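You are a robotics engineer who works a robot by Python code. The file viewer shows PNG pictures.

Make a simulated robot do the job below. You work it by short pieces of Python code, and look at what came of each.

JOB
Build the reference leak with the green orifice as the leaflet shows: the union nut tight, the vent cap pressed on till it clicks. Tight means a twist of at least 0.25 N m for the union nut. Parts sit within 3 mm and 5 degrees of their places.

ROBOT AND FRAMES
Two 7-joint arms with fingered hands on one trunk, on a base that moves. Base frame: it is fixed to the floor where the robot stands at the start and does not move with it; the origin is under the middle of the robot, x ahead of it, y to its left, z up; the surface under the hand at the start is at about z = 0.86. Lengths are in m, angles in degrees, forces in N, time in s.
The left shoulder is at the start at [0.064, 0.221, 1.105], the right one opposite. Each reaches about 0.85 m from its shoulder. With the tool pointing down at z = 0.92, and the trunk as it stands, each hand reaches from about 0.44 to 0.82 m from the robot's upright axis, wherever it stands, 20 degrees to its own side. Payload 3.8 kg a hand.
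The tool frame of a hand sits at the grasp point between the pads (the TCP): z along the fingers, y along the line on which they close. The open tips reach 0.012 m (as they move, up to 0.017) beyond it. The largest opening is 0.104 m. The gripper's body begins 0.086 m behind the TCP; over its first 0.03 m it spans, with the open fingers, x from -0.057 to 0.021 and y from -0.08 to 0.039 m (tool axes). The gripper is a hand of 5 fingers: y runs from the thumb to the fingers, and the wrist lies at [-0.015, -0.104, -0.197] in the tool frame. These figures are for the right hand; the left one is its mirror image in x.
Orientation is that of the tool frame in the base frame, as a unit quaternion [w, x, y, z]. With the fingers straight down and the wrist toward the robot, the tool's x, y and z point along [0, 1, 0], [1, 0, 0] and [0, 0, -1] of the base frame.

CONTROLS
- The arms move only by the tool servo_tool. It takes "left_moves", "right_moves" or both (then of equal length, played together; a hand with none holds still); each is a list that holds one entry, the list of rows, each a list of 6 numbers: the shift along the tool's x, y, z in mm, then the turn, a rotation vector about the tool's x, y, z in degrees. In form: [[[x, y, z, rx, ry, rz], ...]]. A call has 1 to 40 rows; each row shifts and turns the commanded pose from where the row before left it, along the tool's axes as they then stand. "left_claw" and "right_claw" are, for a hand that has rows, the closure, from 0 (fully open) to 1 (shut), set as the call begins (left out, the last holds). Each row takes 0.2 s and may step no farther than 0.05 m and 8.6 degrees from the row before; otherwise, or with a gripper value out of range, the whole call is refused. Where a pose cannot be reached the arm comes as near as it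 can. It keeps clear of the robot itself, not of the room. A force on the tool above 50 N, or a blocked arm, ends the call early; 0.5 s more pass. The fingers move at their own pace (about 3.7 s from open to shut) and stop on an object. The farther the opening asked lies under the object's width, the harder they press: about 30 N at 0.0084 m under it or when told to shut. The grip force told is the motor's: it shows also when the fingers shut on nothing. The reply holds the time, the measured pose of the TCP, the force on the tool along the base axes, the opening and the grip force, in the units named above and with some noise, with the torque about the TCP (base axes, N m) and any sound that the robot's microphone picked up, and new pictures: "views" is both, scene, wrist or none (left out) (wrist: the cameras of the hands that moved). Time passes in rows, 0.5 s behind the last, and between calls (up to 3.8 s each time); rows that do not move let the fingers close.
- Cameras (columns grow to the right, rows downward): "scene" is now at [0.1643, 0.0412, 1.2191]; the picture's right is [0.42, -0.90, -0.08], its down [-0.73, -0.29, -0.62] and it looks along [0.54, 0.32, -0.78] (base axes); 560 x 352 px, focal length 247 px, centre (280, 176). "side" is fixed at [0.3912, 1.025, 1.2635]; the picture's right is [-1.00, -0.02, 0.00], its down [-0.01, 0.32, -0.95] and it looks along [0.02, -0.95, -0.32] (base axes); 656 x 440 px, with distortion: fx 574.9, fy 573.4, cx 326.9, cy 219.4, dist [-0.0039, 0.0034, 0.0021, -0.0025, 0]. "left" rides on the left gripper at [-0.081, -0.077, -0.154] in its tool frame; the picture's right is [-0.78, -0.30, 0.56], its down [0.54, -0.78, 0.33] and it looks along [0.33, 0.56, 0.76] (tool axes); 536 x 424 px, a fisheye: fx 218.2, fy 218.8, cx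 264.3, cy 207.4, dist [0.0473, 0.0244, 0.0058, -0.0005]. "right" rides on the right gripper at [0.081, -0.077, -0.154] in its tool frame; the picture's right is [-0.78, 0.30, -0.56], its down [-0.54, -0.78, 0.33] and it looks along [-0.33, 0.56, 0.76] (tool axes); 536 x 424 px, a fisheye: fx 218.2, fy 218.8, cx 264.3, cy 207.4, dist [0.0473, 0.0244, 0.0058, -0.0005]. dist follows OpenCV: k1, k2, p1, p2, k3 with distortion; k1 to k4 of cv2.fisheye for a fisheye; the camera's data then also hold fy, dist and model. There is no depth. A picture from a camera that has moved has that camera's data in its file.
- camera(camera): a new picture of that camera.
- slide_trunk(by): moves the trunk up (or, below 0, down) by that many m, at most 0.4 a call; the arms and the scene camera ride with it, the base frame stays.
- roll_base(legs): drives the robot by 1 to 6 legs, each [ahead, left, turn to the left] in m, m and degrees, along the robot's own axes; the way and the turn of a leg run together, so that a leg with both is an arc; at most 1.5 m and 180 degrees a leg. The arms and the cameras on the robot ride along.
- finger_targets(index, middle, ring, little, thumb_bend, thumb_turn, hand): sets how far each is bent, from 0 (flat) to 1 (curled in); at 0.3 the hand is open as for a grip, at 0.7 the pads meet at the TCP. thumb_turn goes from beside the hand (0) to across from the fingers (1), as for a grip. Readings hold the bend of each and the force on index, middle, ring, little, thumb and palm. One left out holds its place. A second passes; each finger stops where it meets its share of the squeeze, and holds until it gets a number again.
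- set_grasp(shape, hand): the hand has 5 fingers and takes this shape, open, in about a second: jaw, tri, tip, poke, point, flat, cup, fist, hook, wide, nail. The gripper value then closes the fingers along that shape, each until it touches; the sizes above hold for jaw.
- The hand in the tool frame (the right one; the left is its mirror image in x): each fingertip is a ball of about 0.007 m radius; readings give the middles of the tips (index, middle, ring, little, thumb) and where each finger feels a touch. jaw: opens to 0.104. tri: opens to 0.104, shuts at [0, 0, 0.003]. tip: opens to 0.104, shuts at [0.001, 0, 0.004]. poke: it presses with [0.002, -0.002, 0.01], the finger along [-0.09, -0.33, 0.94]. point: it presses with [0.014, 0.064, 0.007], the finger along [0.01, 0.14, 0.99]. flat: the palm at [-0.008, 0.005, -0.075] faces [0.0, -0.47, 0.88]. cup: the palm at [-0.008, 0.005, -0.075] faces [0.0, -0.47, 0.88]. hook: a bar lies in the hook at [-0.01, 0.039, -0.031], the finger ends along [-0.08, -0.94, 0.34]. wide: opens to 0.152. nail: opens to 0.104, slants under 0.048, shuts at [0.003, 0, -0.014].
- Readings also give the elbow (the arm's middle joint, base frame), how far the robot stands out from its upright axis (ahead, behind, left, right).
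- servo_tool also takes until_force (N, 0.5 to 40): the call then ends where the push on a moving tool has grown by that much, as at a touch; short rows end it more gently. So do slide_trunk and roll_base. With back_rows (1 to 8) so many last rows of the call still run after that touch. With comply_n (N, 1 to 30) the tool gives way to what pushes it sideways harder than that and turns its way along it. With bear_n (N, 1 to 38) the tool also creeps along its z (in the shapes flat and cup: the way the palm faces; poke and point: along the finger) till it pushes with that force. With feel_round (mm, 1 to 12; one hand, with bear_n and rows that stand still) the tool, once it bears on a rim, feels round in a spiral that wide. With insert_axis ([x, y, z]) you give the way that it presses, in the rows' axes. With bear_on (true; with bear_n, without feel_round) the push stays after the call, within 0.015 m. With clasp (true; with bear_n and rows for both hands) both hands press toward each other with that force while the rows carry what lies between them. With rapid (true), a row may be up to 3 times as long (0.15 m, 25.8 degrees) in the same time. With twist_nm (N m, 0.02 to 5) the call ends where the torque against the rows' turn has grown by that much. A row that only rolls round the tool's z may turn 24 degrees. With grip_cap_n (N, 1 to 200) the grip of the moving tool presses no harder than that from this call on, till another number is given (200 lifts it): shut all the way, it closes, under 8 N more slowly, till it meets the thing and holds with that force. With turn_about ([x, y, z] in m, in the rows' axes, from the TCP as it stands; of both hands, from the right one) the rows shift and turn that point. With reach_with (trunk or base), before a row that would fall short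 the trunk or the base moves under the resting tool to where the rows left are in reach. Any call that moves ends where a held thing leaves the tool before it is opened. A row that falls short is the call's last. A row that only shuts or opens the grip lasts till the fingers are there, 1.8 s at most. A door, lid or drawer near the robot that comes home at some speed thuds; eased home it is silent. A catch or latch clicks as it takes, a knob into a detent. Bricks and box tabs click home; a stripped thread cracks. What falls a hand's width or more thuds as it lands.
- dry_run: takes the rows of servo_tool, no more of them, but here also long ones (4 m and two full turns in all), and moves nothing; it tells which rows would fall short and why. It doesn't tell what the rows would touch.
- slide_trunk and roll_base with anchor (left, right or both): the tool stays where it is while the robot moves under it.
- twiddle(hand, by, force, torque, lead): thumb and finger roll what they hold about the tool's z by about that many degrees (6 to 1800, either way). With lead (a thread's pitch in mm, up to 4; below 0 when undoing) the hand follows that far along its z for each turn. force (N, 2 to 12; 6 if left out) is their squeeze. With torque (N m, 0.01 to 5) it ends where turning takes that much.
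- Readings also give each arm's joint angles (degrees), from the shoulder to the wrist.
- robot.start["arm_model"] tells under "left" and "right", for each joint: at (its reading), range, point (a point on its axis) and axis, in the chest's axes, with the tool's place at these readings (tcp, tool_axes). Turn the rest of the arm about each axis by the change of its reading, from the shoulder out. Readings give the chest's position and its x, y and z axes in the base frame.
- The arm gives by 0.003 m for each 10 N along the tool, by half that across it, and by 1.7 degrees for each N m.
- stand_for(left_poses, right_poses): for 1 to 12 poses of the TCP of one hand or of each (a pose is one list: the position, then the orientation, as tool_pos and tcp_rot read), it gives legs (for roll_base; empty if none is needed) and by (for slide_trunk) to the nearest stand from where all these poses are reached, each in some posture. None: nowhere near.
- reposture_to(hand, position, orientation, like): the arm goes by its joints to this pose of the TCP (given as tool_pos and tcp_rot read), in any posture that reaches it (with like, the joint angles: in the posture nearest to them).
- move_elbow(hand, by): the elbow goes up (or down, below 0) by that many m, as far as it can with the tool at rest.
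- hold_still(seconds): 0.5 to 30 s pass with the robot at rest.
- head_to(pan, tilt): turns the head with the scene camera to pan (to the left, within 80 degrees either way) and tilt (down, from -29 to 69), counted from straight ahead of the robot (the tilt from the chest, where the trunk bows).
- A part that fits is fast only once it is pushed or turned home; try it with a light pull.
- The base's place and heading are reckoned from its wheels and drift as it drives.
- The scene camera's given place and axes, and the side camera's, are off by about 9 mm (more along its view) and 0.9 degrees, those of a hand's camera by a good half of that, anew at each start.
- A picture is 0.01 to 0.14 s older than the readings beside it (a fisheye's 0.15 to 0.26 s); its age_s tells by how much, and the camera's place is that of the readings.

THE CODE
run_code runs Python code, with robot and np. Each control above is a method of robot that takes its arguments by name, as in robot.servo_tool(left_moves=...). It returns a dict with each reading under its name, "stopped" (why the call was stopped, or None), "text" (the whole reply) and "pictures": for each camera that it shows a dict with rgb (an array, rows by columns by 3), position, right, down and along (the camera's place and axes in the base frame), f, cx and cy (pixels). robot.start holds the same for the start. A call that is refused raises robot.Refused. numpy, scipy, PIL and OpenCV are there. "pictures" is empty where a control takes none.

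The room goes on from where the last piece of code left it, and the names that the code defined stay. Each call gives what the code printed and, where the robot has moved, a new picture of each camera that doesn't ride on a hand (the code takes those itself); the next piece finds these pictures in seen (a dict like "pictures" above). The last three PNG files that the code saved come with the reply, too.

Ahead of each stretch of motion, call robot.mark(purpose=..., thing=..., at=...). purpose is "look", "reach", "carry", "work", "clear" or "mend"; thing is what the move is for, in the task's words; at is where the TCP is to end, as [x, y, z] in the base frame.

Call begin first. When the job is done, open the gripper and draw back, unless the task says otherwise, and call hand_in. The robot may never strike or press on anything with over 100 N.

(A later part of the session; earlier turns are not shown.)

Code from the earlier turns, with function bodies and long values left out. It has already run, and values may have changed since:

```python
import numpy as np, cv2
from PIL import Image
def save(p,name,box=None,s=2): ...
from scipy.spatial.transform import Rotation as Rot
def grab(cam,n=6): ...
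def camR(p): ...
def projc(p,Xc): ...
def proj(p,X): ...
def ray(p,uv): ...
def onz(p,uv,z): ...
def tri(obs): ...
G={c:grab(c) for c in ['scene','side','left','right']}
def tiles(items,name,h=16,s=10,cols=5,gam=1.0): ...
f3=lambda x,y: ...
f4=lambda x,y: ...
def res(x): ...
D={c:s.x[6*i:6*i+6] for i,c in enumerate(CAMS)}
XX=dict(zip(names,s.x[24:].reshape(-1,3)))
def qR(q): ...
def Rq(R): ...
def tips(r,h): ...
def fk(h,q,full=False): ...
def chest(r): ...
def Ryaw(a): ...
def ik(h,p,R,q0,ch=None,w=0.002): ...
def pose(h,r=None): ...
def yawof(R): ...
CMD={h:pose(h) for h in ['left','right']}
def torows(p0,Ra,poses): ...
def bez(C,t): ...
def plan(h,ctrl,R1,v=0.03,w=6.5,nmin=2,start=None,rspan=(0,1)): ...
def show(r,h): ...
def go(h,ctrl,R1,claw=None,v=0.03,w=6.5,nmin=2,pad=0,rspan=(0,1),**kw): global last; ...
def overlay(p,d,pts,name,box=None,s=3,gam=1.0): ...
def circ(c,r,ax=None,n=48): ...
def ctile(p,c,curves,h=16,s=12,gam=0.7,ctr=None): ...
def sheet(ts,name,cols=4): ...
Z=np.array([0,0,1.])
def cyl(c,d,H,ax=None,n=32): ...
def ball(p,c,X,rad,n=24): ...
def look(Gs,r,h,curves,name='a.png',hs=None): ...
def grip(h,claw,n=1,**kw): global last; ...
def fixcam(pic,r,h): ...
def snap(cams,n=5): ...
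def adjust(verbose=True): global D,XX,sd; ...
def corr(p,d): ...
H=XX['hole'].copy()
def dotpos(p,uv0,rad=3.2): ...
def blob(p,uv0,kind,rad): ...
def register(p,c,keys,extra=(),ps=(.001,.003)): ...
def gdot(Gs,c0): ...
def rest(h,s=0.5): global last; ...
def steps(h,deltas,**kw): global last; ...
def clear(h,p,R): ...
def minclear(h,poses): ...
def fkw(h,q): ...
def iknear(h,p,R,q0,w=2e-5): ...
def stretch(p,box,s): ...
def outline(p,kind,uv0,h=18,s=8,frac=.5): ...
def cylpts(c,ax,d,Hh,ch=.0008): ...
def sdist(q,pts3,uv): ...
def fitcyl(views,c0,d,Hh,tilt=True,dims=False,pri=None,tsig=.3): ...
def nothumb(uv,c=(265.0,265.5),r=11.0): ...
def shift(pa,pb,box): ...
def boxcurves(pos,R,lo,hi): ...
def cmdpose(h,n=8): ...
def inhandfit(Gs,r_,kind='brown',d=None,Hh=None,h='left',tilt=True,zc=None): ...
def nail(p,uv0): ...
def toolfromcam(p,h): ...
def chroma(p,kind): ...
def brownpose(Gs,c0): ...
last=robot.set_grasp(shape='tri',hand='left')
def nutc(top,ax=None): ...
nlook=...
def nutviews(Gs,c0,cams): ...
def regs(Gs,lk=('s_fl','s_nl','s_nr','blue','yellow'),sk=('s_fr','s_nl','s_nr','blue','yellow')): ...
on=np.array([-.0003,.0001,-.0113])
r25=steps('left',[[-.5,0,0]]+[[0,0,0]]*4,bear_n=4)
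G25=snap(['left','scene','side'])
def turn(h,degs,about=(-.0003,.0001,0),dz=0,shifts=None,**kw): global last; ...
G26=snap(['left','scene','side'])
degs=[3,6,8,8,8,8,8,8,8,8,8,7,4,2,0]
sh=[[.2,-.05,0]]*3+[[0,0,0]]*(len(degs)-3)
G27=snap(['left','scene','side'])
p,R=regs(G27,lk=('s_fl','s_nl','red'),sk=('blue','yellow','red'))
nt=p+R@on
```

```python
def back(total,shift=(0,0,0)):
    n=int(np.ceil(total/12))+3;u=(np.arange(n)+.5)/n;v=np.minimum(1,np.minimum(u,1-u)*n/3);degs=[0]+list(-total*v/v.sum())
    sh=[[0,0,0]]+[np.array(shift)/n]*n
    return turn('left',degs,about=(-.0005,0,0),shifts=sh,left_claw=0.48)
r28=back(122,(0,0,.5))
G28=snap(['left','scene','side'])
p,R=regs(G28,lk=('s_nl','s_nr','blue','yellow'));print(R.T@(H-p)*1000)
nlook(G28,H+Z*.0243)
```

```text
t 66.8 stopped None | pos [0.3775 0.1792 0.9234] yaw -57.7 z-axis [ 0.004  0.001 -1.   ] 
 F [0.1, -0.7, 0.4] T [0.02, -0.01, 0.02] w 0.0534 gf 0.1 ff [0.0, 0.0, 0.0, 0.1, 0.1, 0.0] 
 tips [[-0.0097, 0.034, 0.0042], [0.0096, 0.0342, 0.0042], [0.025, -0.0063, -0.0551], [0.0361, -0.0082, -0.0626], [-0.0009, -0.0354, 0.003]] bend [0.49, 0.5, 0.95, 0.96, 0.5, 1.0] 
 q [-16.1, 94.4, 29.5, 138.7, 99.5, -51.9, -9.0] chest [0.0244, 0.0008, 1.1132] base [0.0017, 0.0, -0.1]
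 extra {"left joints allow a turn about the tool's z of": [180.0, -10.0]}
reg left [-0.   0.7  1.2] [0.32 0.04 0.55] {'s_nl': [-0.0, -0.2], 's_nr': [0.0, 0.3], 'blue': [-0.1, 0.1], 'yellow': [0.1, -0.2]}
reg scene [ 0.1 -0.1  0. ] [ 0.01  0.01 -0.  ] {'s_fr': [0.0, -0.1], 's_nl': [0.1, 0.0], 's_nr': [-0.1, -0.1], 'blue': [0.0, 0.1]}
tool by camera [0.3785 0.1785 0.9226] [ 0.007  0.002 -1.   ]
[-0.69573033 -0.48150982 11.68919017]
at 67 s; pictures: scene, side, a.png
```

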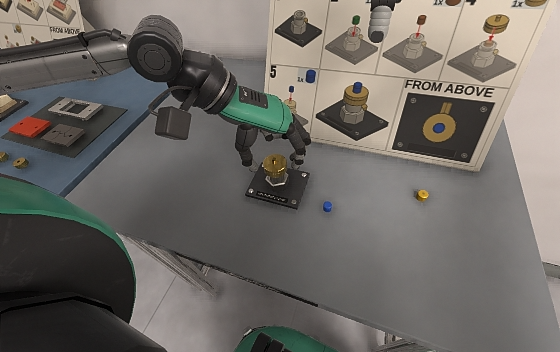

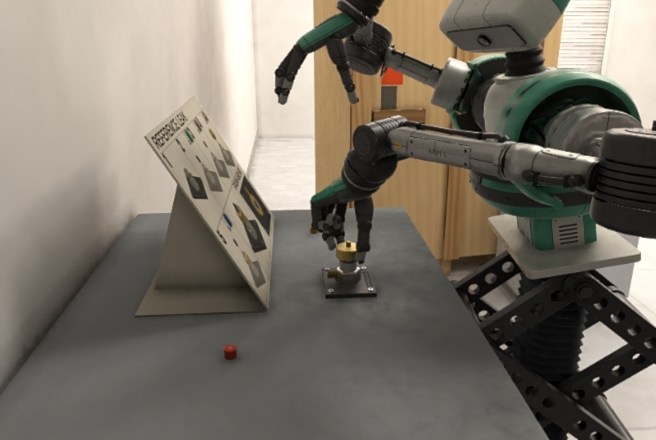

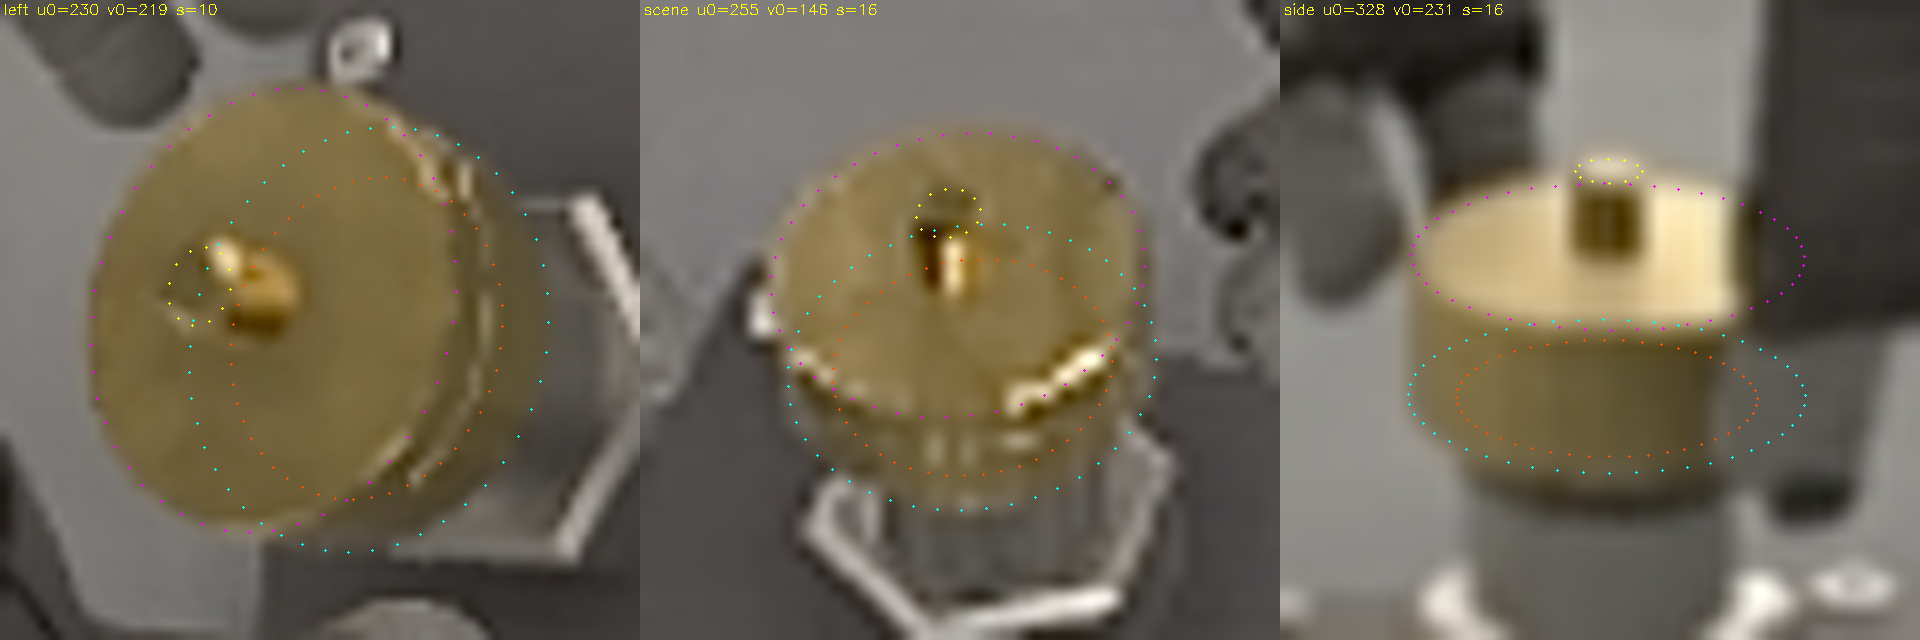

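```python
def stroke(total=122,twist=0.25,vmax=9,cap=20,about=(-.0008,0,0)):
    grip('left',1.0,grip_cap_n=cap)
    n=int(np.ceil(total/vmax))+2;u=(np.arange(n)+.5)/n;v=np.minimum(1,np.minimum(u,1-u)*n/2);degs=list(total*v/v.sum())
    return turn('left',degs,about=about,dz=2,bear_n=3,twist_nm=twist)
r29=stroke()
G29=snap(['left','scene','side'])
p,R=regs(G29,lk=('s_fl','s_nl','red'),sk=('blue','yellow','red'));print(R.T@(H-p)*1000)
print('nut shift px',shift(G27['side'],G29['side'],(339,238,357,254)))
nlook(G29,H+Z*.0238)
```

```text
t 68.5 stopped None | pos [0.3776 0.1788 0.9233] yaw -57.8 z-axis [ 0.004 -0.001 -1.   ] 
 F [1.9, -0.4, 0.6] T [-0.03, -0.04, 0.02] w 0.0308 gf 20.2 ff [9.3, 6.4, 0.0, 0.0, 14.4, 0.0] 
 tips [[-0.0097, 0.023, 0.0033], [0.0087, 0.0218, 0.0042], [0.025, -0.0072, -0.0602], [0.0361, -0.0086, -0.0652], [0.0014, -0.0245, 0.0032]] bend [0.57, 0.59, 0.98, 0.99, 0.58, 1.0] 
 q [-16.2, 94.7, 29.5, 138.7, 99.7, -51.6, -9.0] chest [0.0247, 0.0008, 1.1132] base [0.0017, 0.0, -0.1]
 extra {'left_mean force': [0.5, -0.5, 0.13], 'left_touch': [[-0.008, 0.0175, 0.003], [0.0085, 0.0169, 0.0031], None, None, [-0.0001, -0.0193, 0.0033]], 'right_mean force': [-0.26, -0.02, 0.31], "left joints allow a turn about the tool's z of": [180.0, -10.0]}
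t 72.2 stopped None | pos [0.3778 0.1754 0.9233] yaw -179.8 z-axis [ 0.    -0.006 -1.   ] 
 F [-0.2, -2.2, 3.2] T [0.02, 0.0, 0.06] w 0.0302 gf 20.4 ff [11.6, 8.2, 0.0, 0.0, 18.9, 0.0] 
 tips [[-0.0084, 0.0222, 0.0034], [0.0085, 0.0211, 0.0025], [0.0253, -0.0031, -0.0661], [0.0365, -0.0064, -0.0692], [-0.0004, -0.024, 0.0025]] bend [0.58, 0.6, 1.0, 1.0, 0.56, 1.0] 
 q [-47.3, 138.1, 54.0, 105.9, 138.9, -94.9, -130.1] chest [0.0244, 0.0004, 1.1138] base [0.0017, 0.0, -0.1]
 extra {'left_touch': [[-0.0092, 0.0182, 0.0042], [0.0071, 0.0169, 0.0031], None, None, [-0.0012, -0.02, 0.0027]], "left joints allow a turn about the tool's z of": [60.0, -130.0]}
reg left [ 1.7 -1.4  1.3] [ 0.02  0.04 -0.16] {'s_fl': [0.1, -0.2], 's_nl': [-0.0, 0.2]}
reg scene [ 0.1 -0.  -0. ] [0.02 0.02 0.01] {'blue': [-0.0, 0.0], 'red': [0.1, -0.1]}
tool by camera [0.3765 0.1773 0.9217] [-0.001 -0.003 -1.   ]
[-1.30592555 -1.20445055 10.78126923]
nut shift px (array([0.04, 0.3 ], dtype=float32), 0.994)
at 72 s; pictures: scene, side, a.png
```

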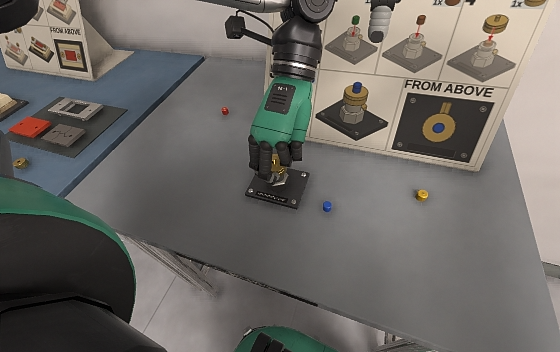

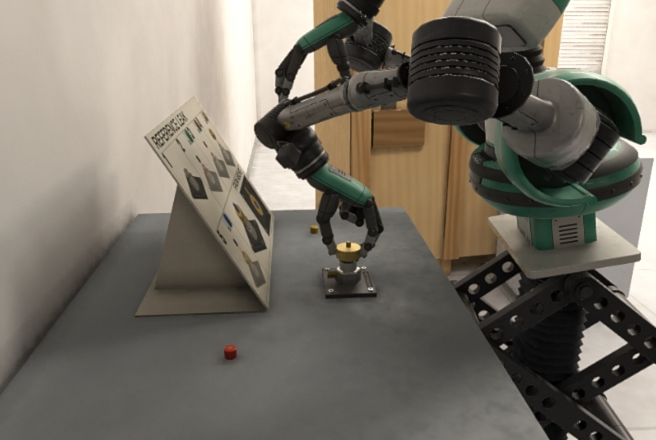

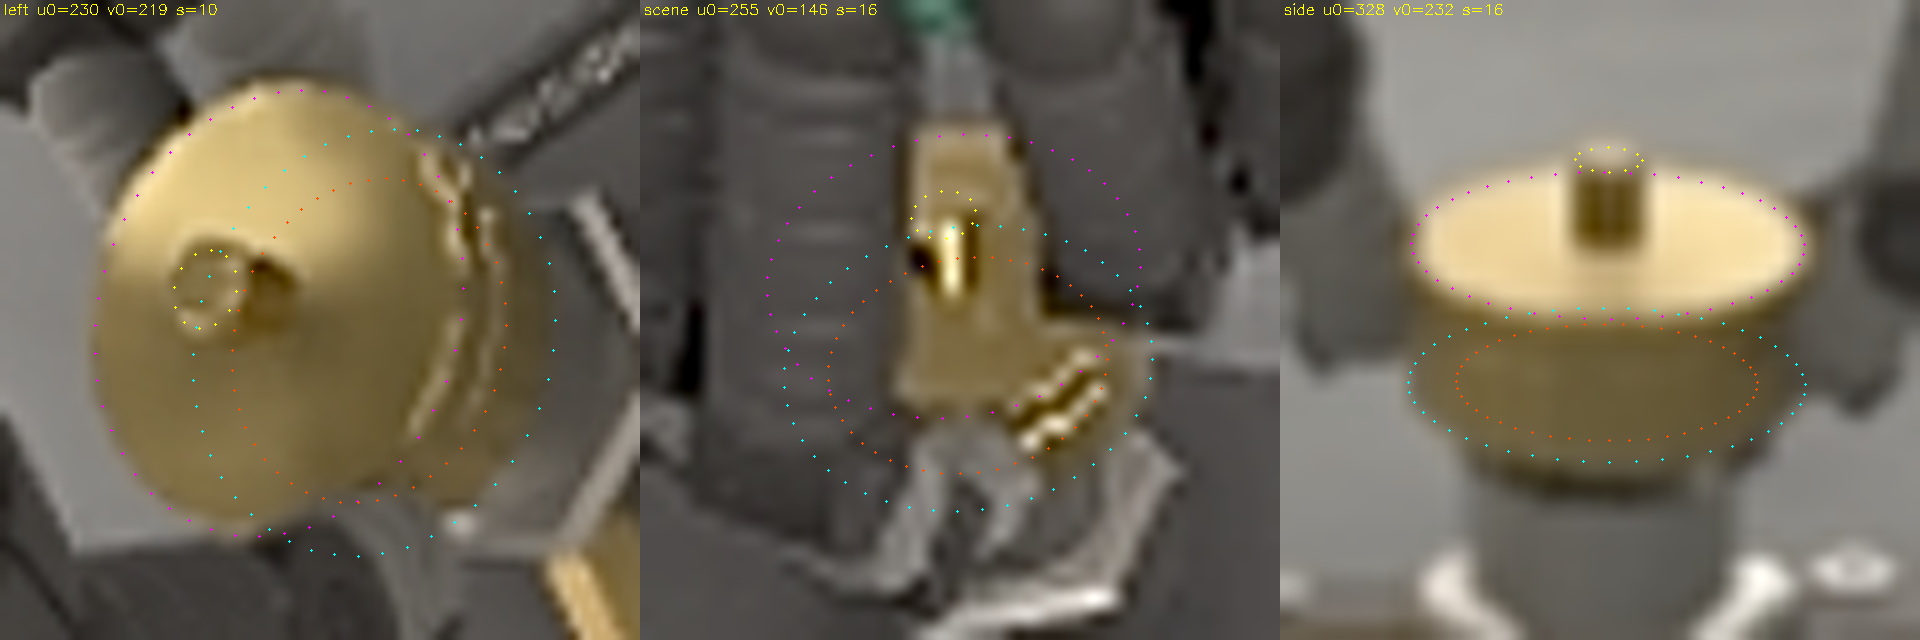

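```python
bl,br,tl=XX['l_bl'],XX['l_br'],XX['l_tl'];ex=(br-bl)/np.linalg.norm(br-bl);ey=tl-bl;ey-=ex*(ey@ex);ey/=np.linalg.norm(ey)
def rect(p,c,x0,x1,y0,y1,ppm):
    xs=np.arange(x0,x1,1/ppm)/1000;ys=np.arange(y1,y0,-1/ppm)/1000;A,Bb=np.meshgrid(xs,ys)
    uv=proj(corr(p,D[c]),bl+A.reshape(-1,1)*ex+Bb.reshape(-1,1)*ey).reshape(*A.shape,2).astype(np.float32)
    return cv2.remap(p['rgb'],uv[...,0],uv[...,1],cv2.INTER_LANCZOS4)
a=rect(G['scene'],'scene',110,275,5,150,6);b=rect(G['scene'],'scene',275,440,120,265,6)
Image.fromarray(np.hstack([a,b])).save('a.png')
```

```text
at 72 s; pictures: a.png
```

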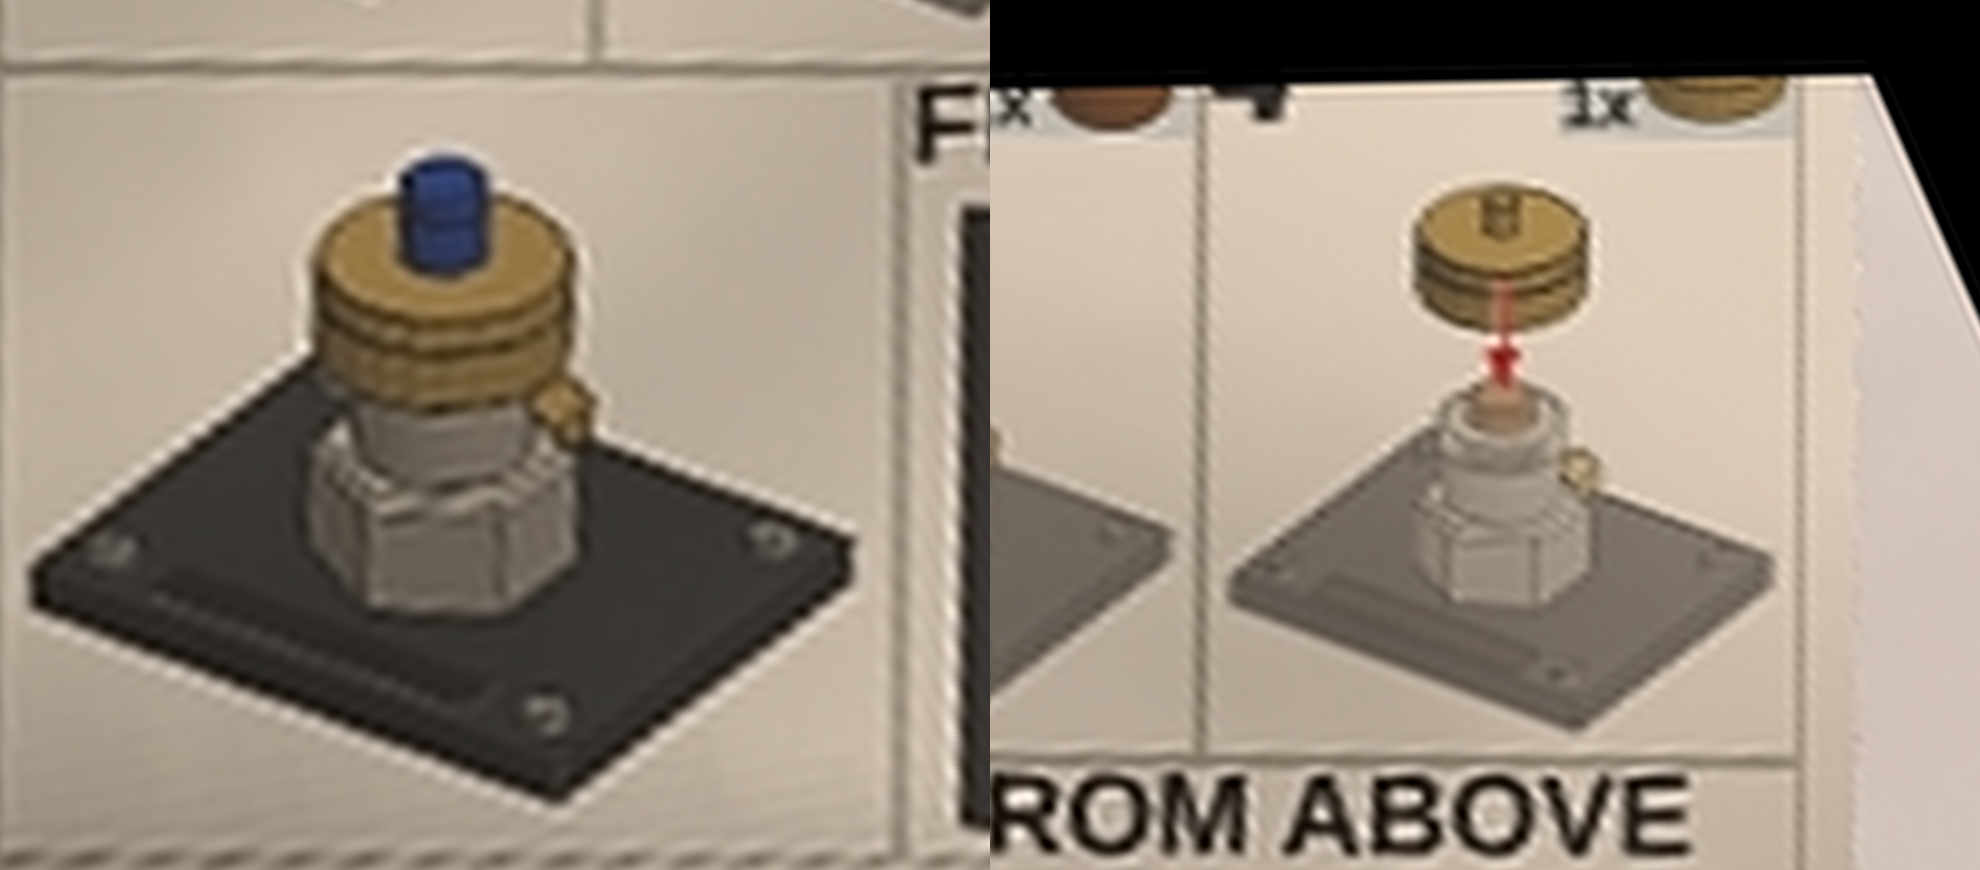

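```python
for i in range(2):
    r=back(122,(0,0,.8))
    if r['stopped']: break
    r=stroke(cap=22)
    Gk=snap(['left','scene','side'])
    p,R=regs(Gk,lk=('s_fl','s_nl','red'),sk=('blue','yellow','red'));print(R.T@(H-p)*1000)
    if r['stopped']: break
    print('nut shift px',shift(G27['side'],Gk['side'],(339,238,357,254)))
    if abs(r['left_wrist_torque'][2])>.15: break
nlook(Gk,H+Z*.023)
```

```text
t 76.7 stopped None | pos [0.3786 0.1788 0.9206] yaw -57.6 z-axis [ 0.  0. -1.] 
 F [-0.5, 0.0, 0.1] T [-0.03, -0.02, 0.02] w 0.054 gf 0.1 ff [0.0, 0.0, 0.0, 0.0, 0.1, 0.0] 
 tips [[-0.0095, 0.0341, 0.0044], [0.0089, 0.0341, 0.0047], [0.0249, -0.0064, -0.055], [0.0367, -0.0083, -0.061], [0.0001, -0.0366, 0.003]] bend [0.49, 0.49, 0.95, 0.96, 0.5, 1.0] 
 q [-13.6, 95.2, 26.6, 138.7, 99.9, -51.0, -8.7] chest [0.025, -0.0013, 1.113] base [0.0017, 0.0, -0.1]
 extra {"left joints allow a turn about the tool's z of": [180.0, -10.0]}
t 78.4 stopped None | pos [0.3787 0.1786 0.9204] yaw -57.7 z-axis [-0.001 -0.002 -1.   ] 
 F [0.5, -0.7, 0.1] T [-0.01, 0.02, -0.02] w 0.0303 gf 15.2 ff [9.9, 8.1, 0.0, 0.0, 17.1, 0.1] 
 tips [[-0.0095, 0.0216, 0.0039], [0.0093, 0.0227, 0.0045], [0.0254, -0.0066, -0.0602], [0.0356, -0.0084, -0.0665], [-0.0006, -0.024, 0.0032]] bend [0.58, 0.59, 0.98, 0.99, 0.57, 1.0] 
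 q [-13.7, 95.3, 26.6, 138.7, 100.0, -51.0, -8.8] chest [0.0251, -0.0014, 1.113] base [0.0017, 0.0, -0.1]
 extra {'left_mean force': [0.37, -0.48, 0.0], 'left_touch': [[-0.0076, 0.017, 0.0041], [0.0078, 0.0164, 0.0045], None, None, [0.0003, -0.0206, 0.0027]], 'right_mean force': [0.08, 0.02, 0.1], "left joints allow a turn about the tool's z of": [180.0, -10.0]}
t 82.0 stopped None | pos [0.3765 0.1762 0.9207] yaw -179.7 z-axis [ 0.003 -0.006 -1.   ] 
 F [1.2, -1.8, 3.7] T [-0.03, 0.04, 0.01] w 0.0285 gf 21.7 ff [11.2, 9.6, 0.0, 0.1, 21.5, 0.1] 
 tips [[-0.0095, 0.0216, 0.0039], [0.0091, 0.0208, 0.0045], [0.0255, -0.0043, -0.0665], [0.0366, -0.0054, -0.0698], [-0.0006, -0.024, 0.0032]] bend [0.58, 0.59, 1.0, 1.0, 0.57, 1.0] 
 q [-46.9, 138.2, 53.4, 106.1, 139.0, -94.5, -130.3] chest [0.0247, -0.0015, 1.113] base [0.0017, 0.0, -0.1]
 extra {'left_touch': [[-0.008, 0.018, 0.0036], [0.0082, 0.0172, 0.0037], None, None, [-0.0002, -0.0204, 0.0035]], "left joints allow a turn about the tool's z of": [60.0, -130.0]}
reg left [ 1.1 -1.   0.5] [-0.03 -0.03 -0.64] {'s_fl': [0.3, -0.3], 's_nl': [-0.3, 0.3]}
reg scene [ 0.1 -0.  -0. ] [0.01 0.02 0.01] {'blue': [0.0, 0.1], 'red': [0.1, -0.1]}
tool by camera [0.376  0.1776 0.9198] [-0.001  0.    -1.   ]
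[-0.92387959 -1.69740215  8.86733104]
nut shift px (array([0.02, 0.52], dtype=float32), 0.997)
t 86.3 stopped None | pos [0.3777 0.1787 0.9196] yaw -57.6 z-axis [ 0.002 -0.001 -1.   ] 
 F [-0.6, 0.0, -0.1] T [0.0, -0.02, 0.03] w 0.0543 gf 0.1 ff [0.0, 0.0, 0.0, 0.0, 0.1, 0.0] 
 tips [[-0.0093, 0.034, 0.0038], [0.0087, 0.0343, 0.0046], [0.0246, -0.007, -0.0561], [0.0363, -0.0075, -0.0625], [-0.0008, -0.0358, 0.004]] bend [0.49, 0.49, 0.95, 0.97, 0.49, 1.0] 
 q [-12.2, 95.5, 25.0, 139.0, 99.5, -50.5, -8.4] chest [0.0249, -0.0012, 1.113] base [0.0017, 0.0, -0.1]
 extra {"left joints allow a turn about the tool's z of": [180.0, -10.0]}
t 88.8 stopped None | pos [0.3777 0.1789 0.9193] yaw -57.6 z-axis [ 0.004  0.001 -1.   ] 
 F [2.1, -1.0, -0.6] T [-0.01, -0.02, 0.01] w 0.0307 gf 19.6 ff [9.1, 6.4, 0.0, 0.1, 13.3, 0.1] 
 tips [[-0.0091, 0.0227, 0.0041], [0.0097, 0.0219, 0.003], [0.0251, -0.0064, -0.0645], [0.0367, -0.0056, -0.07], [0.0002, -0.0252, 0.0025]] bend [0.58, 0.59, 1.0, 1.0, 0.57, 1.0] 
 q [-12.1, 95.2, 25.0, 139.0, 99.5, -50.8, -8.6] chest [0.0255, -0.0013, 1.113] base [0.0017, 0.0, -0.1]
 extra {'left_mean force': [0.85, -0.37, 0.02], 'left_touch': [[-0.008, 0.0182, 0.0039], [0.0066, 0.0175, 0.0038], None, None, [-0.0015, -0.0199, 0.0027]], 'right_mean force': [0.07, 0.07, 0.03], "left joints allow a turn about the tool's z of": [180.0, -10.0]}
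t 92.4 stopped None | pos [0.3769 0.1768 0.9207] yaw -180.0 z-axis [ 0.003 -0.003 -1.   ] 
 F [-0.2, 0.3, 4.4] T [0.03, -0.01, 0.03] w 0.029 gf 22.5 ff [12.2, 8.4, 0.1, 0.0, 20.9, 0.0] 
 tips [[-0.0089, 0.022, 0.0048], [0.01, 0.0206, 0.0032], [0.025, -0.0045, -0.0654], [0.0367, -0.0056, -0.07], [0.0002, -0.0252, 0.0025]] bend [0.58, 0.6, 1.0, 1.0, 0.56, 1.0] 
 q [-46.7, 138.4, 53.1, 106.3, 138.9, -94.3, -130.2] chest [0.025, -0.0012, 1.1131] base [0.0017, 0.0, -0.1]
 extra {'left_touch': [[-0.0081, 0.0184, 0.0046], [0.0085, 0.0161, 0.0029], None, None, [-0.0005, -0.0203, 0.0025]], "left joints allow a turn about the tool's z of": [60.0, -130.0]}
reg left [ 0.7 -1.2  1.3] [-0.03 -0.05 -0.51] {'s_fl': [0.2, -0.4], 's_nl': [-0.2, 0.4]}
reg scene [ 0.1 -0.  -0. ] [0.02 0.02 0.01] {'blue': [0.0, 0.0], 'red': [0.1, -0.1]}
tool by camera [0.3756 0.1776 0.9196] [-0.     0.001 -1.   ]
[-0.87254775 -2.08236036  8.69671812]
nut shift px (array([0.02, 0.81], dtype=float32), 0.996)
at 92 s; pictures: scene, side, a.png
```

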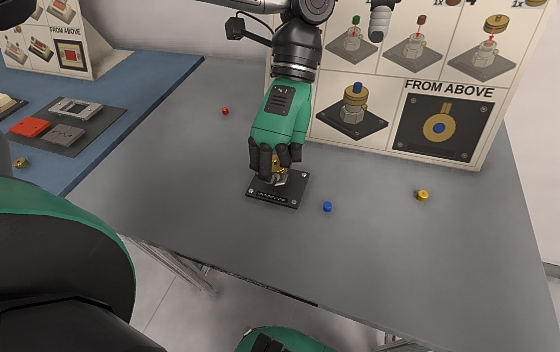

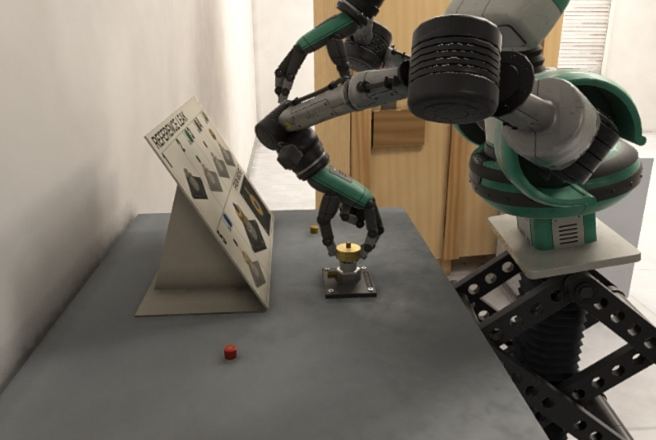

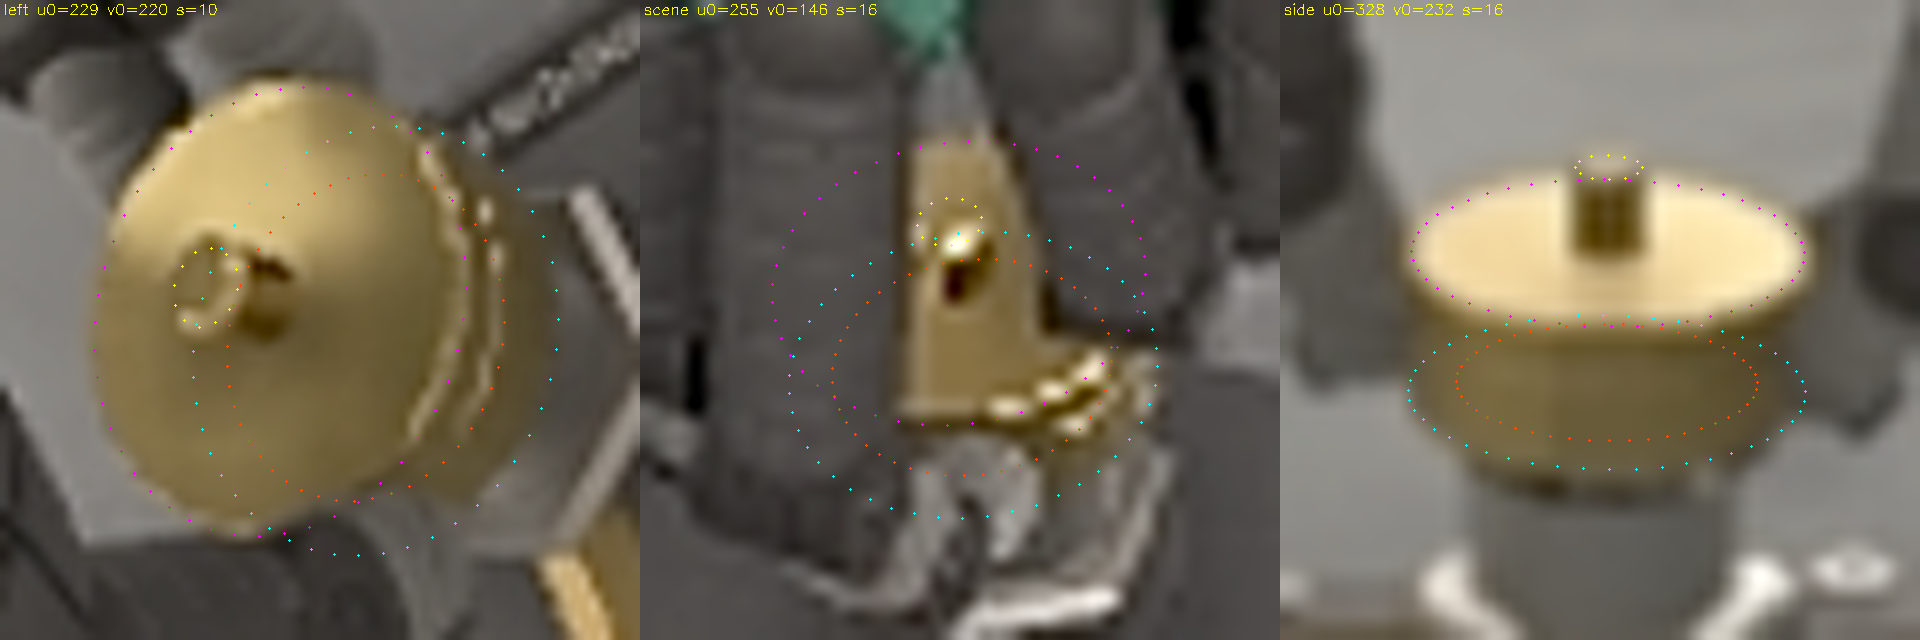

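```python
for i in range(2):
    r=back(122,(0,0,2.8 if i==0 else 1.3))
    if r['stopped']: break
    r=stroke(cap=18,vmax=6,twist=0.17)
    Gk=snap(['left','scene','side'])
    if r['stopped']: break
    p,R=regs(Gk,lk=('s_fl','s_nl','red'),sk=('blue','yellow','red'));print(R.T@(H-p)*1000)
    print('nut shift px',shift(G27['side'],Gk['side'],(339,238,357,254)))
    if abs(r['left_wrist_torque'][2])>.12: break
nlook(Gk,H+Z*.0225)
```

```text
t 96.9 stopped None | pos [0.3753 0.1773 0.9227] yaw -57.7 z-axis [ 0.007  0.004 -1.   ] 
 F [1.1, 0.2, 0.0] T [0.03, 0.01, -0.01] w 0.0542 gf 0.0 ff [0.0, 0.0, 0.1, 0.1, 0.0, 0.0] 
 tips [[-0.0075, 0.0342, 0.0038], [0.0083, 0.0342, 0.0035], [0.0245, -0.0065, -0.0556], [0.0367, -0.008, -0.0618], [0.0007, -0.0357, 0.0028]] bend [0.49, 0.5, 0.95, 0.97, 0.5, 1.0] 
 q [-11.4, 95.7, 24.2, 139.3, 99.2, -50.4, -8.1] chest [0.0249, -0.0012, 1.113] base [0.0017, 0.0, -0.1]
 extra {"left joints allow a turn about the tool's z of": [180.0, -10.0]}
t 98.8 stopped None | pos [0.3754 0.1777 0.9225] yaw -57.8 z-axis [ 0.005  0.004 -1.   ] 
 F [0.8, 0.6, 0.0] T [0.0, 0.01, -0.01] w 0.0332 gf 13.0 ff [5.4, 5.5, 0.1, 0.0, 11.4, 0.1] 
 tips [[-0.0081, 0.0227, 0.0038], [0.008, 0.0229, 0.0033], [0.0259, -0.0074, -0.0605], [0.0359, -0.0078, -0.0671], [0.0006, -0.0251, 0.0024]] bend [0.58, 0.58, 0.99, 1.0, 0.57, 1.0] 
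 q [-11.4, 95.7, 24.2, 139.3, 99.3, -50.4, -8.3] chest [0.025, -0.001, 1.113] base [0.0017, 0.0, -0.1]
 extra {'left_mean force': [0.34, 0.24, 0.01], 'left_touch': [[-0.0086, 0.0175, 0.0043], [0.0069, 0.0182, 0.0025], None, None, [0.0003, -0.0205, 0.0038]], 'right_mean force': [-0.03, 0.03, -0.13], "left joints allow a turn about the tool's z of": [180.0, -10.0]}
t 103.7 stopped None | pos [0.3743 0.178  0.9197] yaw -179.6 z-axis [ 0.001  0.001 -1.   ] 
 F [1.5, 4.6, 4.0] T [0.01, 0.03, 0.04] w 0.0313 gf 17.8 ff [9.3, 7.2, 0.0, 0.0, 17.6, 0.1] 
 tips [[-0.0088, 0.0221, 0.0038], [0.0082, 0.0206, 0.0028], [0.0253, -0.0042, -0.0663], [0.037, -0.0059, -0.0692], [0.0006, -0.0251, 0.0024]] bend [0.58, 0.6, 1.0, 1.0, 0.56, 1.0] 
 q [-46.8, 138.4, 53.0, 106.3, 138.9, -94.1, -130.0] chest [0.0249, -0.0008, 1.1131] base [0.0017, 0.0, -0.1]
 extra {'left_touch': [[-0.0081, 0.0179, 0.0042], [0.007, 0.0167, 0.0031], None, None, [-0.0001, -0.0194, 0.0024]], "left joints allow a turn about the tool's z of": [60.0, -130.0]}
reg left [0.7 0.5 0.4] [-0.2  -0.06 -0.41] {'s_fl': [0.4, -0.2], 's_nl': [-0.4, 0.4]}
reg scene [ 0.1 -0.  -0. ] [0.01 0.02 0.02] {'blue': [-0.0, 0.1], 'red': [0.1, -0.2]}
tool by camera [0.3753 0.1779 0.9187] [ 0.001  0.004 -1.   ]
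[-0.59150527 -2.42288622  7.7914314 ]
nut shift px (array([0.02, 1.14], dtype=float32), 0.997)
t 108.0 stopped None | pos [0.3764 0.1767 0.9206] yaw -57.8 z-axis [-0.001  0.002 -1.   ] 
 F [-0.1, -0.6, 0.0] T [0.01, -0.03, 0.03] w 0.0538 gf 0.1 ff [0.0, 0.0, 0.0, 0.0, 0.0, 0.0] 
 tips [[-0.0081, 0.0343, 0.0038], [0.0081, 0.0345, 0.0026], [0.025, -0.0068, -0.0551], [0.0355, -0.0084, -0.0616], [0.0005, -0.0355, 0.003]] bend [0.49, 0.5, 0.95, 0.96, 0.49, 1.0] 
 q [-11.5, 96.0, 24.0, 139.2, 99.6, -50.0, -8.2] chest [0.0249, -0.0012, 1.113] base [0.0017, 0.0, -0.1]
 extra {"left joints allow a turn about the tool's z of": [180.0, -10.0]}
t 109.9 stopped None | pos [0.3762 0.1769 0.9202] yaw -58.1 z-axis [ 0.004  0.001 -1.   ] 
 F [0.9, -2.6, 0.0] T [-0.03, 0.0, -0.06] w 0.031 gf 17.9 ff [9.4, 8.8, 0.0, 0.1, 16.4, 0.0] 
 tips [[-0.009, 0.0208, 0.0039], [0.0079, 0.0217, 0.0041], [0.0253, -0.0067, -0.0614], [0.0358, -0.0078, -0.0668], [-0.0005, -0.0249, 0.0027]] bend [0.59, 0.59, 0.99, 1.0, 0.56, 1.0] 
 q [-11.6, 95.8, 24.0, 139.2, 99.7, -50.2, -8.7] chest [0.0249, -0.0014, 1.113] base [0.0017, 0.0, -0.1]
 extra {'left_mean force': [0.1, -0.56, 0.12], 'left_touch': [[-0.0059, 0.0176, 0.0038], [0.0072, 0.0183, 0.0039], None, None, [0.0, -0.0199, 0.003]], 'right_mean force': [-0.02, -0.19, 0.13], "left joints allow a turn about the tool's z of": [180.0, -10.0]}
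t 114.8 stopped None | pos [0.3755 0.1781 0.9179] yaw -179.5 z-axis [ 0.004  0.004 -1.   ] 
 F [1.6, 6.7, 2.0] T [0.02, 0.09, 0.07] w 0.0304 gf 18.1 ff [11.1, 6.7, 0.1, 0.0, 17.9, 0.0] 
 tips [[-0.0096, 0.0205, 0.0037], [0.0091, 0.021, 0.0037], [0.025, -0.0056, -0.0651], [0.0375, -0.0061, -0.0694], [0.0007, -0.0258, 0.0023]] bend [0.6, 0.6, 1.0, 1.0, 0.55, 1.0] 
 q [-46.7, 138.3, 53.0, 106.6, 138.7, -94.0, -129.6] chest [0.0263, 0.0002, 1.1123] base [0.0017, 0.0, -0.1]
 extra {'left_touch': [[-0.0076, 0.0171, 0.0038], [0.0074, 0.0165, 0.0034], None, None, [0.0007, -0.0213, 0.0027]], "left joints allow a turn about the tool's z of": [60.0, -130.0]}
reg left [ 0.4 -0.8  0.5] [-0.04 -0.08 -0.92] {'s_fl': [0.4, -0.2], 's_nl': [-0.5, 0.3]}
reg scene [ 0.1 -0.  -0. ] [0.02 0.02 0.02] {'blue': [0.0, 0.1], 'red': [0.1, -0.2]}
tool by camera [0.375  0.1788 0.9173] [-0.001  0.012 -1.   ]
[ 0.40388666 -2.74525948  6.37309013]
nut shift px (array([0.01, 1.44], dtype=float32), 0.991)
at 115 s; pictures: scene, side, a.png
```

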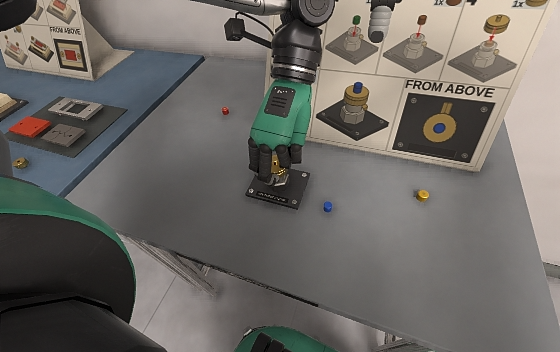

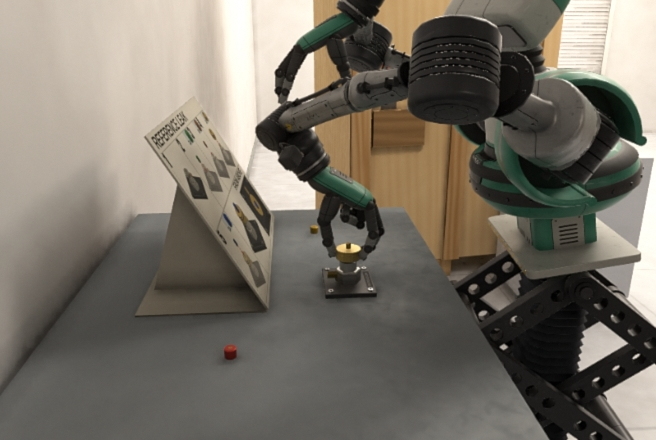

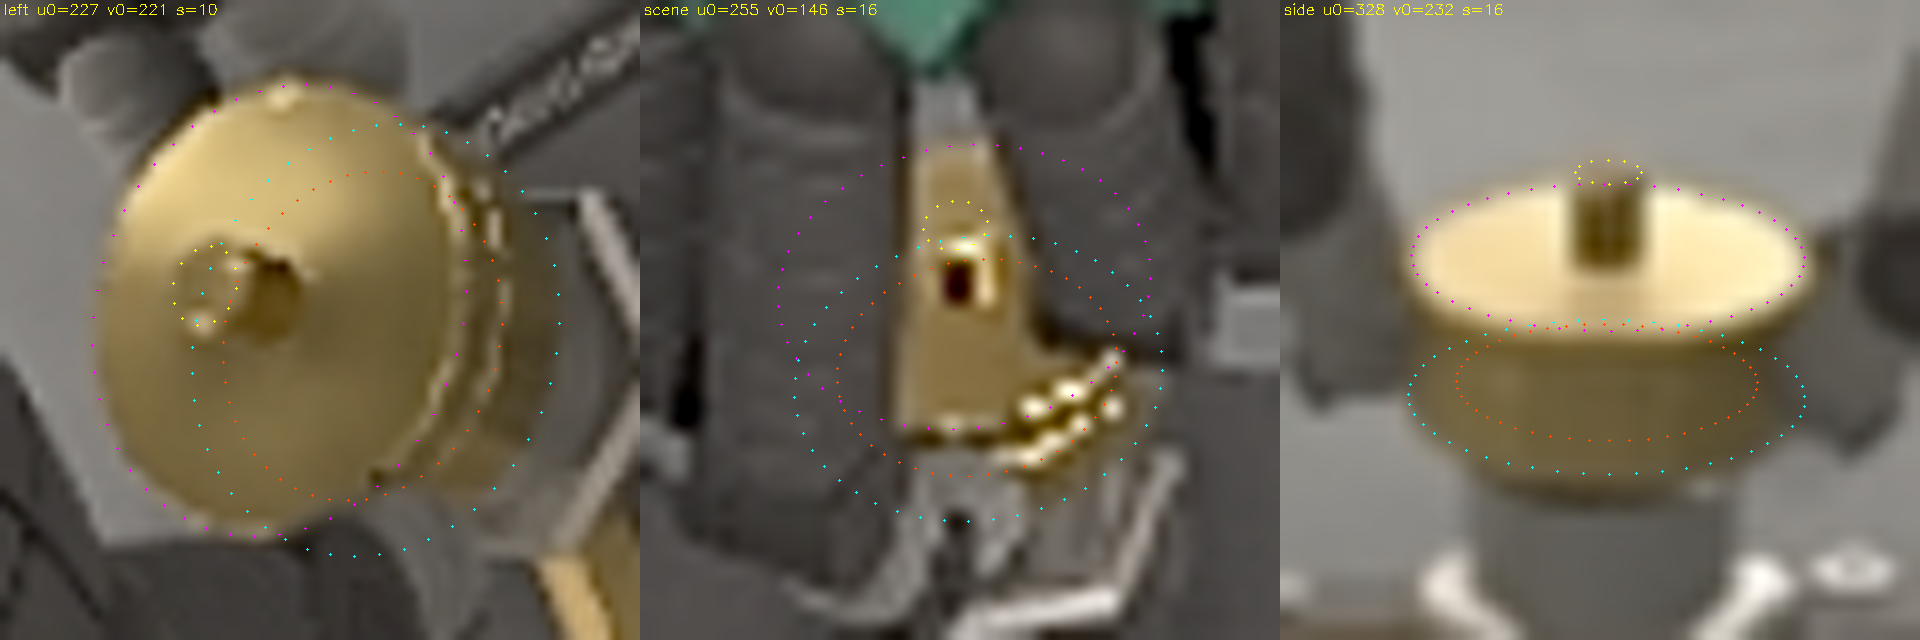

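```python
G30=Gk
r=back(122,(2.0,1.3,2.8))
Gk=snap(['left','scene','side'])
p,R=regs(Gk,lk=('s_nl','s_nr','blue','yellow'));print(R.T@(H-p)*1000,cmdpose('left'))
nlook(Gk,H+Z*.022)
```

```text
t 119.1 stopped None | pos [0.3772 0.1771 0.9191] yaw -57.8 z-axis [ 0.006 -0.    -1.   ] 
 F [-0.4, -0.7, 0.2] T [-0.03, 0.01, 0.03] w 0.0534 gf 0.1 ff [0.0, 0.0, 0.0, 0.0, 0.0, 0.0] 
 tips [[-0.0088, 0.0331, 0.0043], [0.0088, 0.0343, 0.0041], [0.0249, -0.0075, -0.0549], [0.0362, -0.0084, -0.0626], [-0.0002, -0.0351, 0.0031]] bend [0.49, 0.5, 0.95, 0.96, 0.5, 1.0] 
 q [-12.0, 95.6, 24.5, 139.0, 99.3, -50.1, -8.6] chest [0.0254, 0.0003, 1.1129] base [0.0017, 0.0, -0.1]
 extra {"left joints allow a turn about the tool's z of": [180.0, -10.0]}
reg left [-0.5  0.8 -0.4] [0.6  0.03 1.03] {'s_nl': [-0.1, -0.1], 's_nr': [0.1, 0.4], 'blue': [-0.2, -0.0], 'yellow': [0.1, -0.2]}
reg scene [ 0.1 -0.1 -0. ] [ 0.01  0.01 -0.  ] {'s_fr': [0.0, -0.2], 's_nl': [0.0, 0.1], 's_nr': [0.0, -0.1], 'blue': [-0.0, 0.1]}
tool by camera [0.3779 0.1761 0.9201] [ 0.013  0.002 -1.   ]
[ 0.97211331 -2.26223617  9.1946226 ] [0.37799943 0.17752938 0.92033668]
at 119 s; pictures: scene, side, a.png
```

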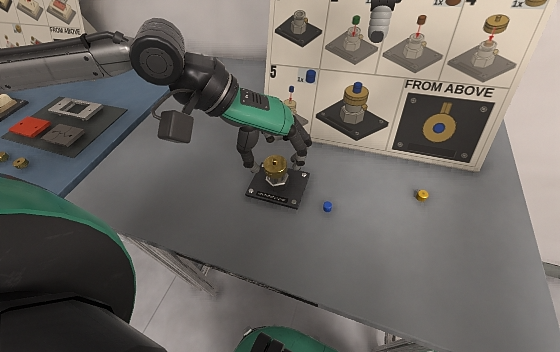

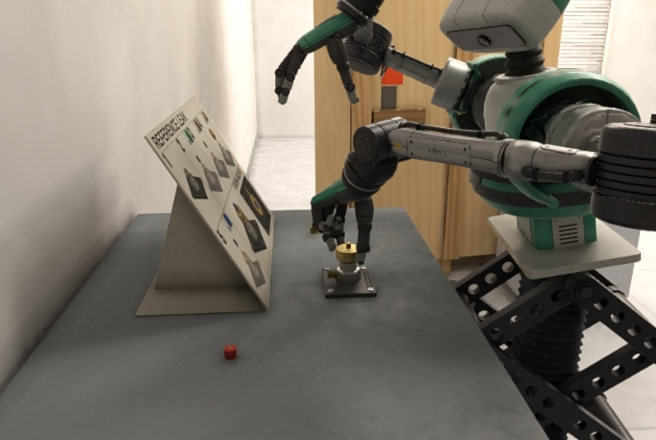

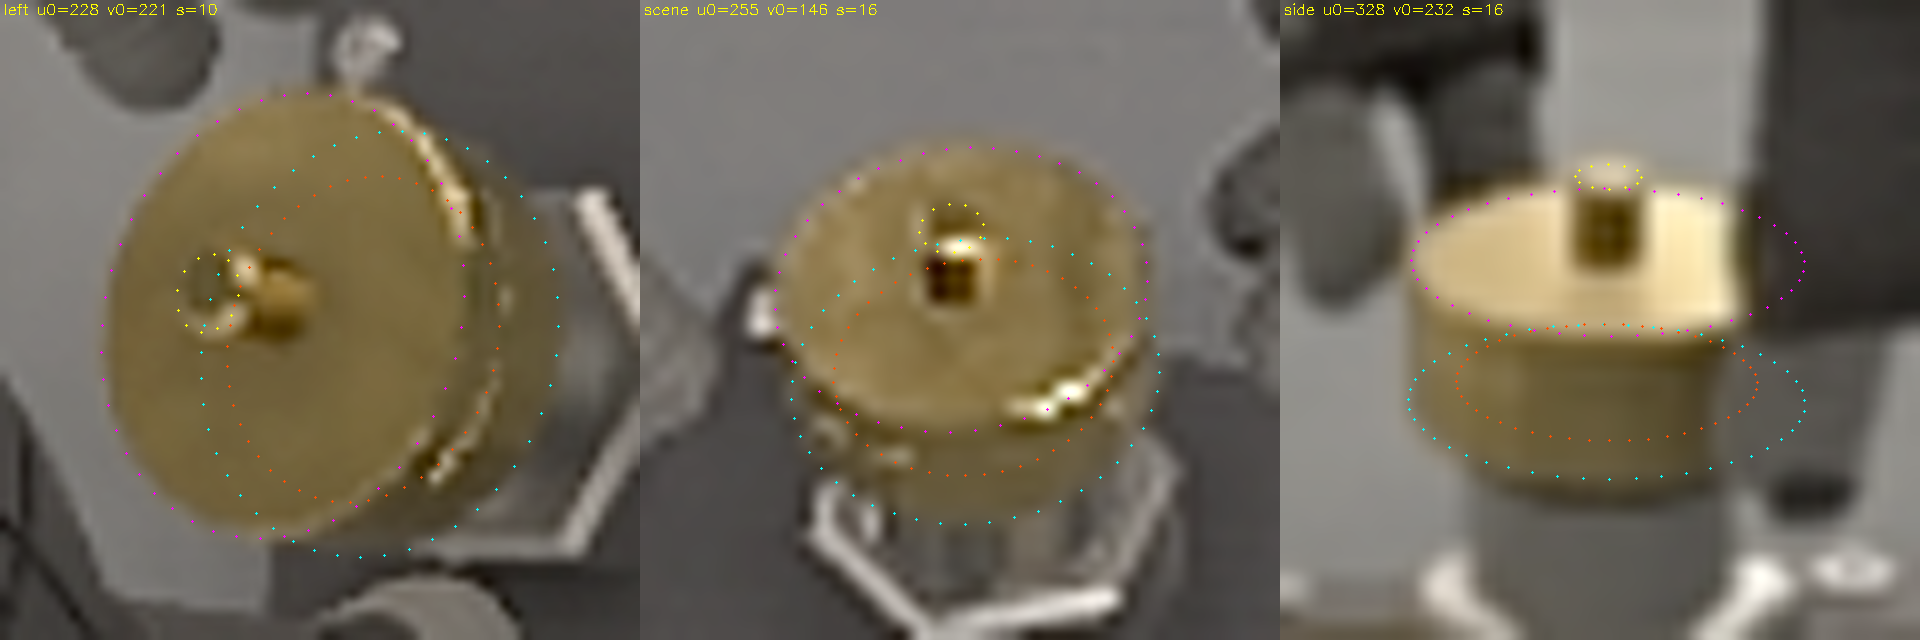

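```python
r=steps('left',[[0,1.2,0],[0,0,0],[0,0,0],[0,0,0],[0,0,0],[0,0,0]],left_claw=1.0,grip_cap_n=20)
r31=turn('left',[2,3]+[4]*6+[5]*18+[3],about=(-.0002,-.0006,0),dz=1.5,twist_nm=0.2)
Gk=snap(['left','scene','side'])
nlook(Gk,H+Z*.0218)
```

```text
t 120.8 stopped None | pos [0.3771 0.178  0.9197] yaw -58.0 z-axis [ 0.008  0.    -1.   ] 
 F [1.6, -0.4, 0.0] T [-0.04, -0.02, 0.0] w 0.0302 gf 20.2 ff [10.1, 9.1, 0.0, 0.0, 18.6, 0.0] 
 tips [[-0.0083, 0.0235, 0.0039], [0.0087, 0.0219, 0.0044], [0.025, -0.0074, -0.0599], [0.0365, -0.0071, -0.066], [-0.0001, -0.0237, 0.0022]] bend [0.58, 0.59, 0.98, 0.99, 0.57, 1.0] 
 q [-12.0, 95.2, 24.4, 139.0, 99.3, -50.5, -8.9] chest [0.0256, 0.0001, 1.1129] base [0.0017, 0.0, -0.1]
 extra {'left_mean force': [0.7, -0.42, 0.07], 'left_touch': [[-0.0079, 0.0185, 0.0046], [0.0084, 0.0165, 0.0041], None, None, [-0.0004, -0.0186, 0.0034]], 'right_mean force': [0.0, 0.15, 0.01], "left joints allow a turn about the tool's z of": [180.0, -10.0]}
t 126.5 stopped None | pos [0.3772 0.1768 0.9197] yaw -179.5 z-axis [ 0.001 -0.001 -1.   ] 
 F [0.9, -5.6, 0.6] T [0.01, 0.0, 0.01] w 0.0286 gf 20.3 ff [9.5, 10.5, 0.1, 0.0, 19.5, 0.0] 
 tips [[-0.0083, 0.0235, 0.0039], [0.0098, 0.0206, 0.0038], [0.025, -0.0039, -0.0662], [0.0373, -0.005, -0.0709], [0.0002, -0.0245, 0.003]] bend [0.58, 0.59, 1.0, 1.0, 0.57, 1.0] 
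 q [-46.7, 138.1, 53.0, 106.3, 138.9, -94.2, -130.2] chest [0.0251, -0.0002, 1.1131] base [0.0017, 0.0, -0.1]
 extra {'left_touch': [[-0.0076, 0.0184, 0.0042], [0.0074, 0.017, 0.0044], None, None, [0.0001, -0.0201, 0.0032]], "left joints allow a turn about the tool's z of": [60.0, -130.0]}
at 127 s; pictures: scene, side, a.png
```

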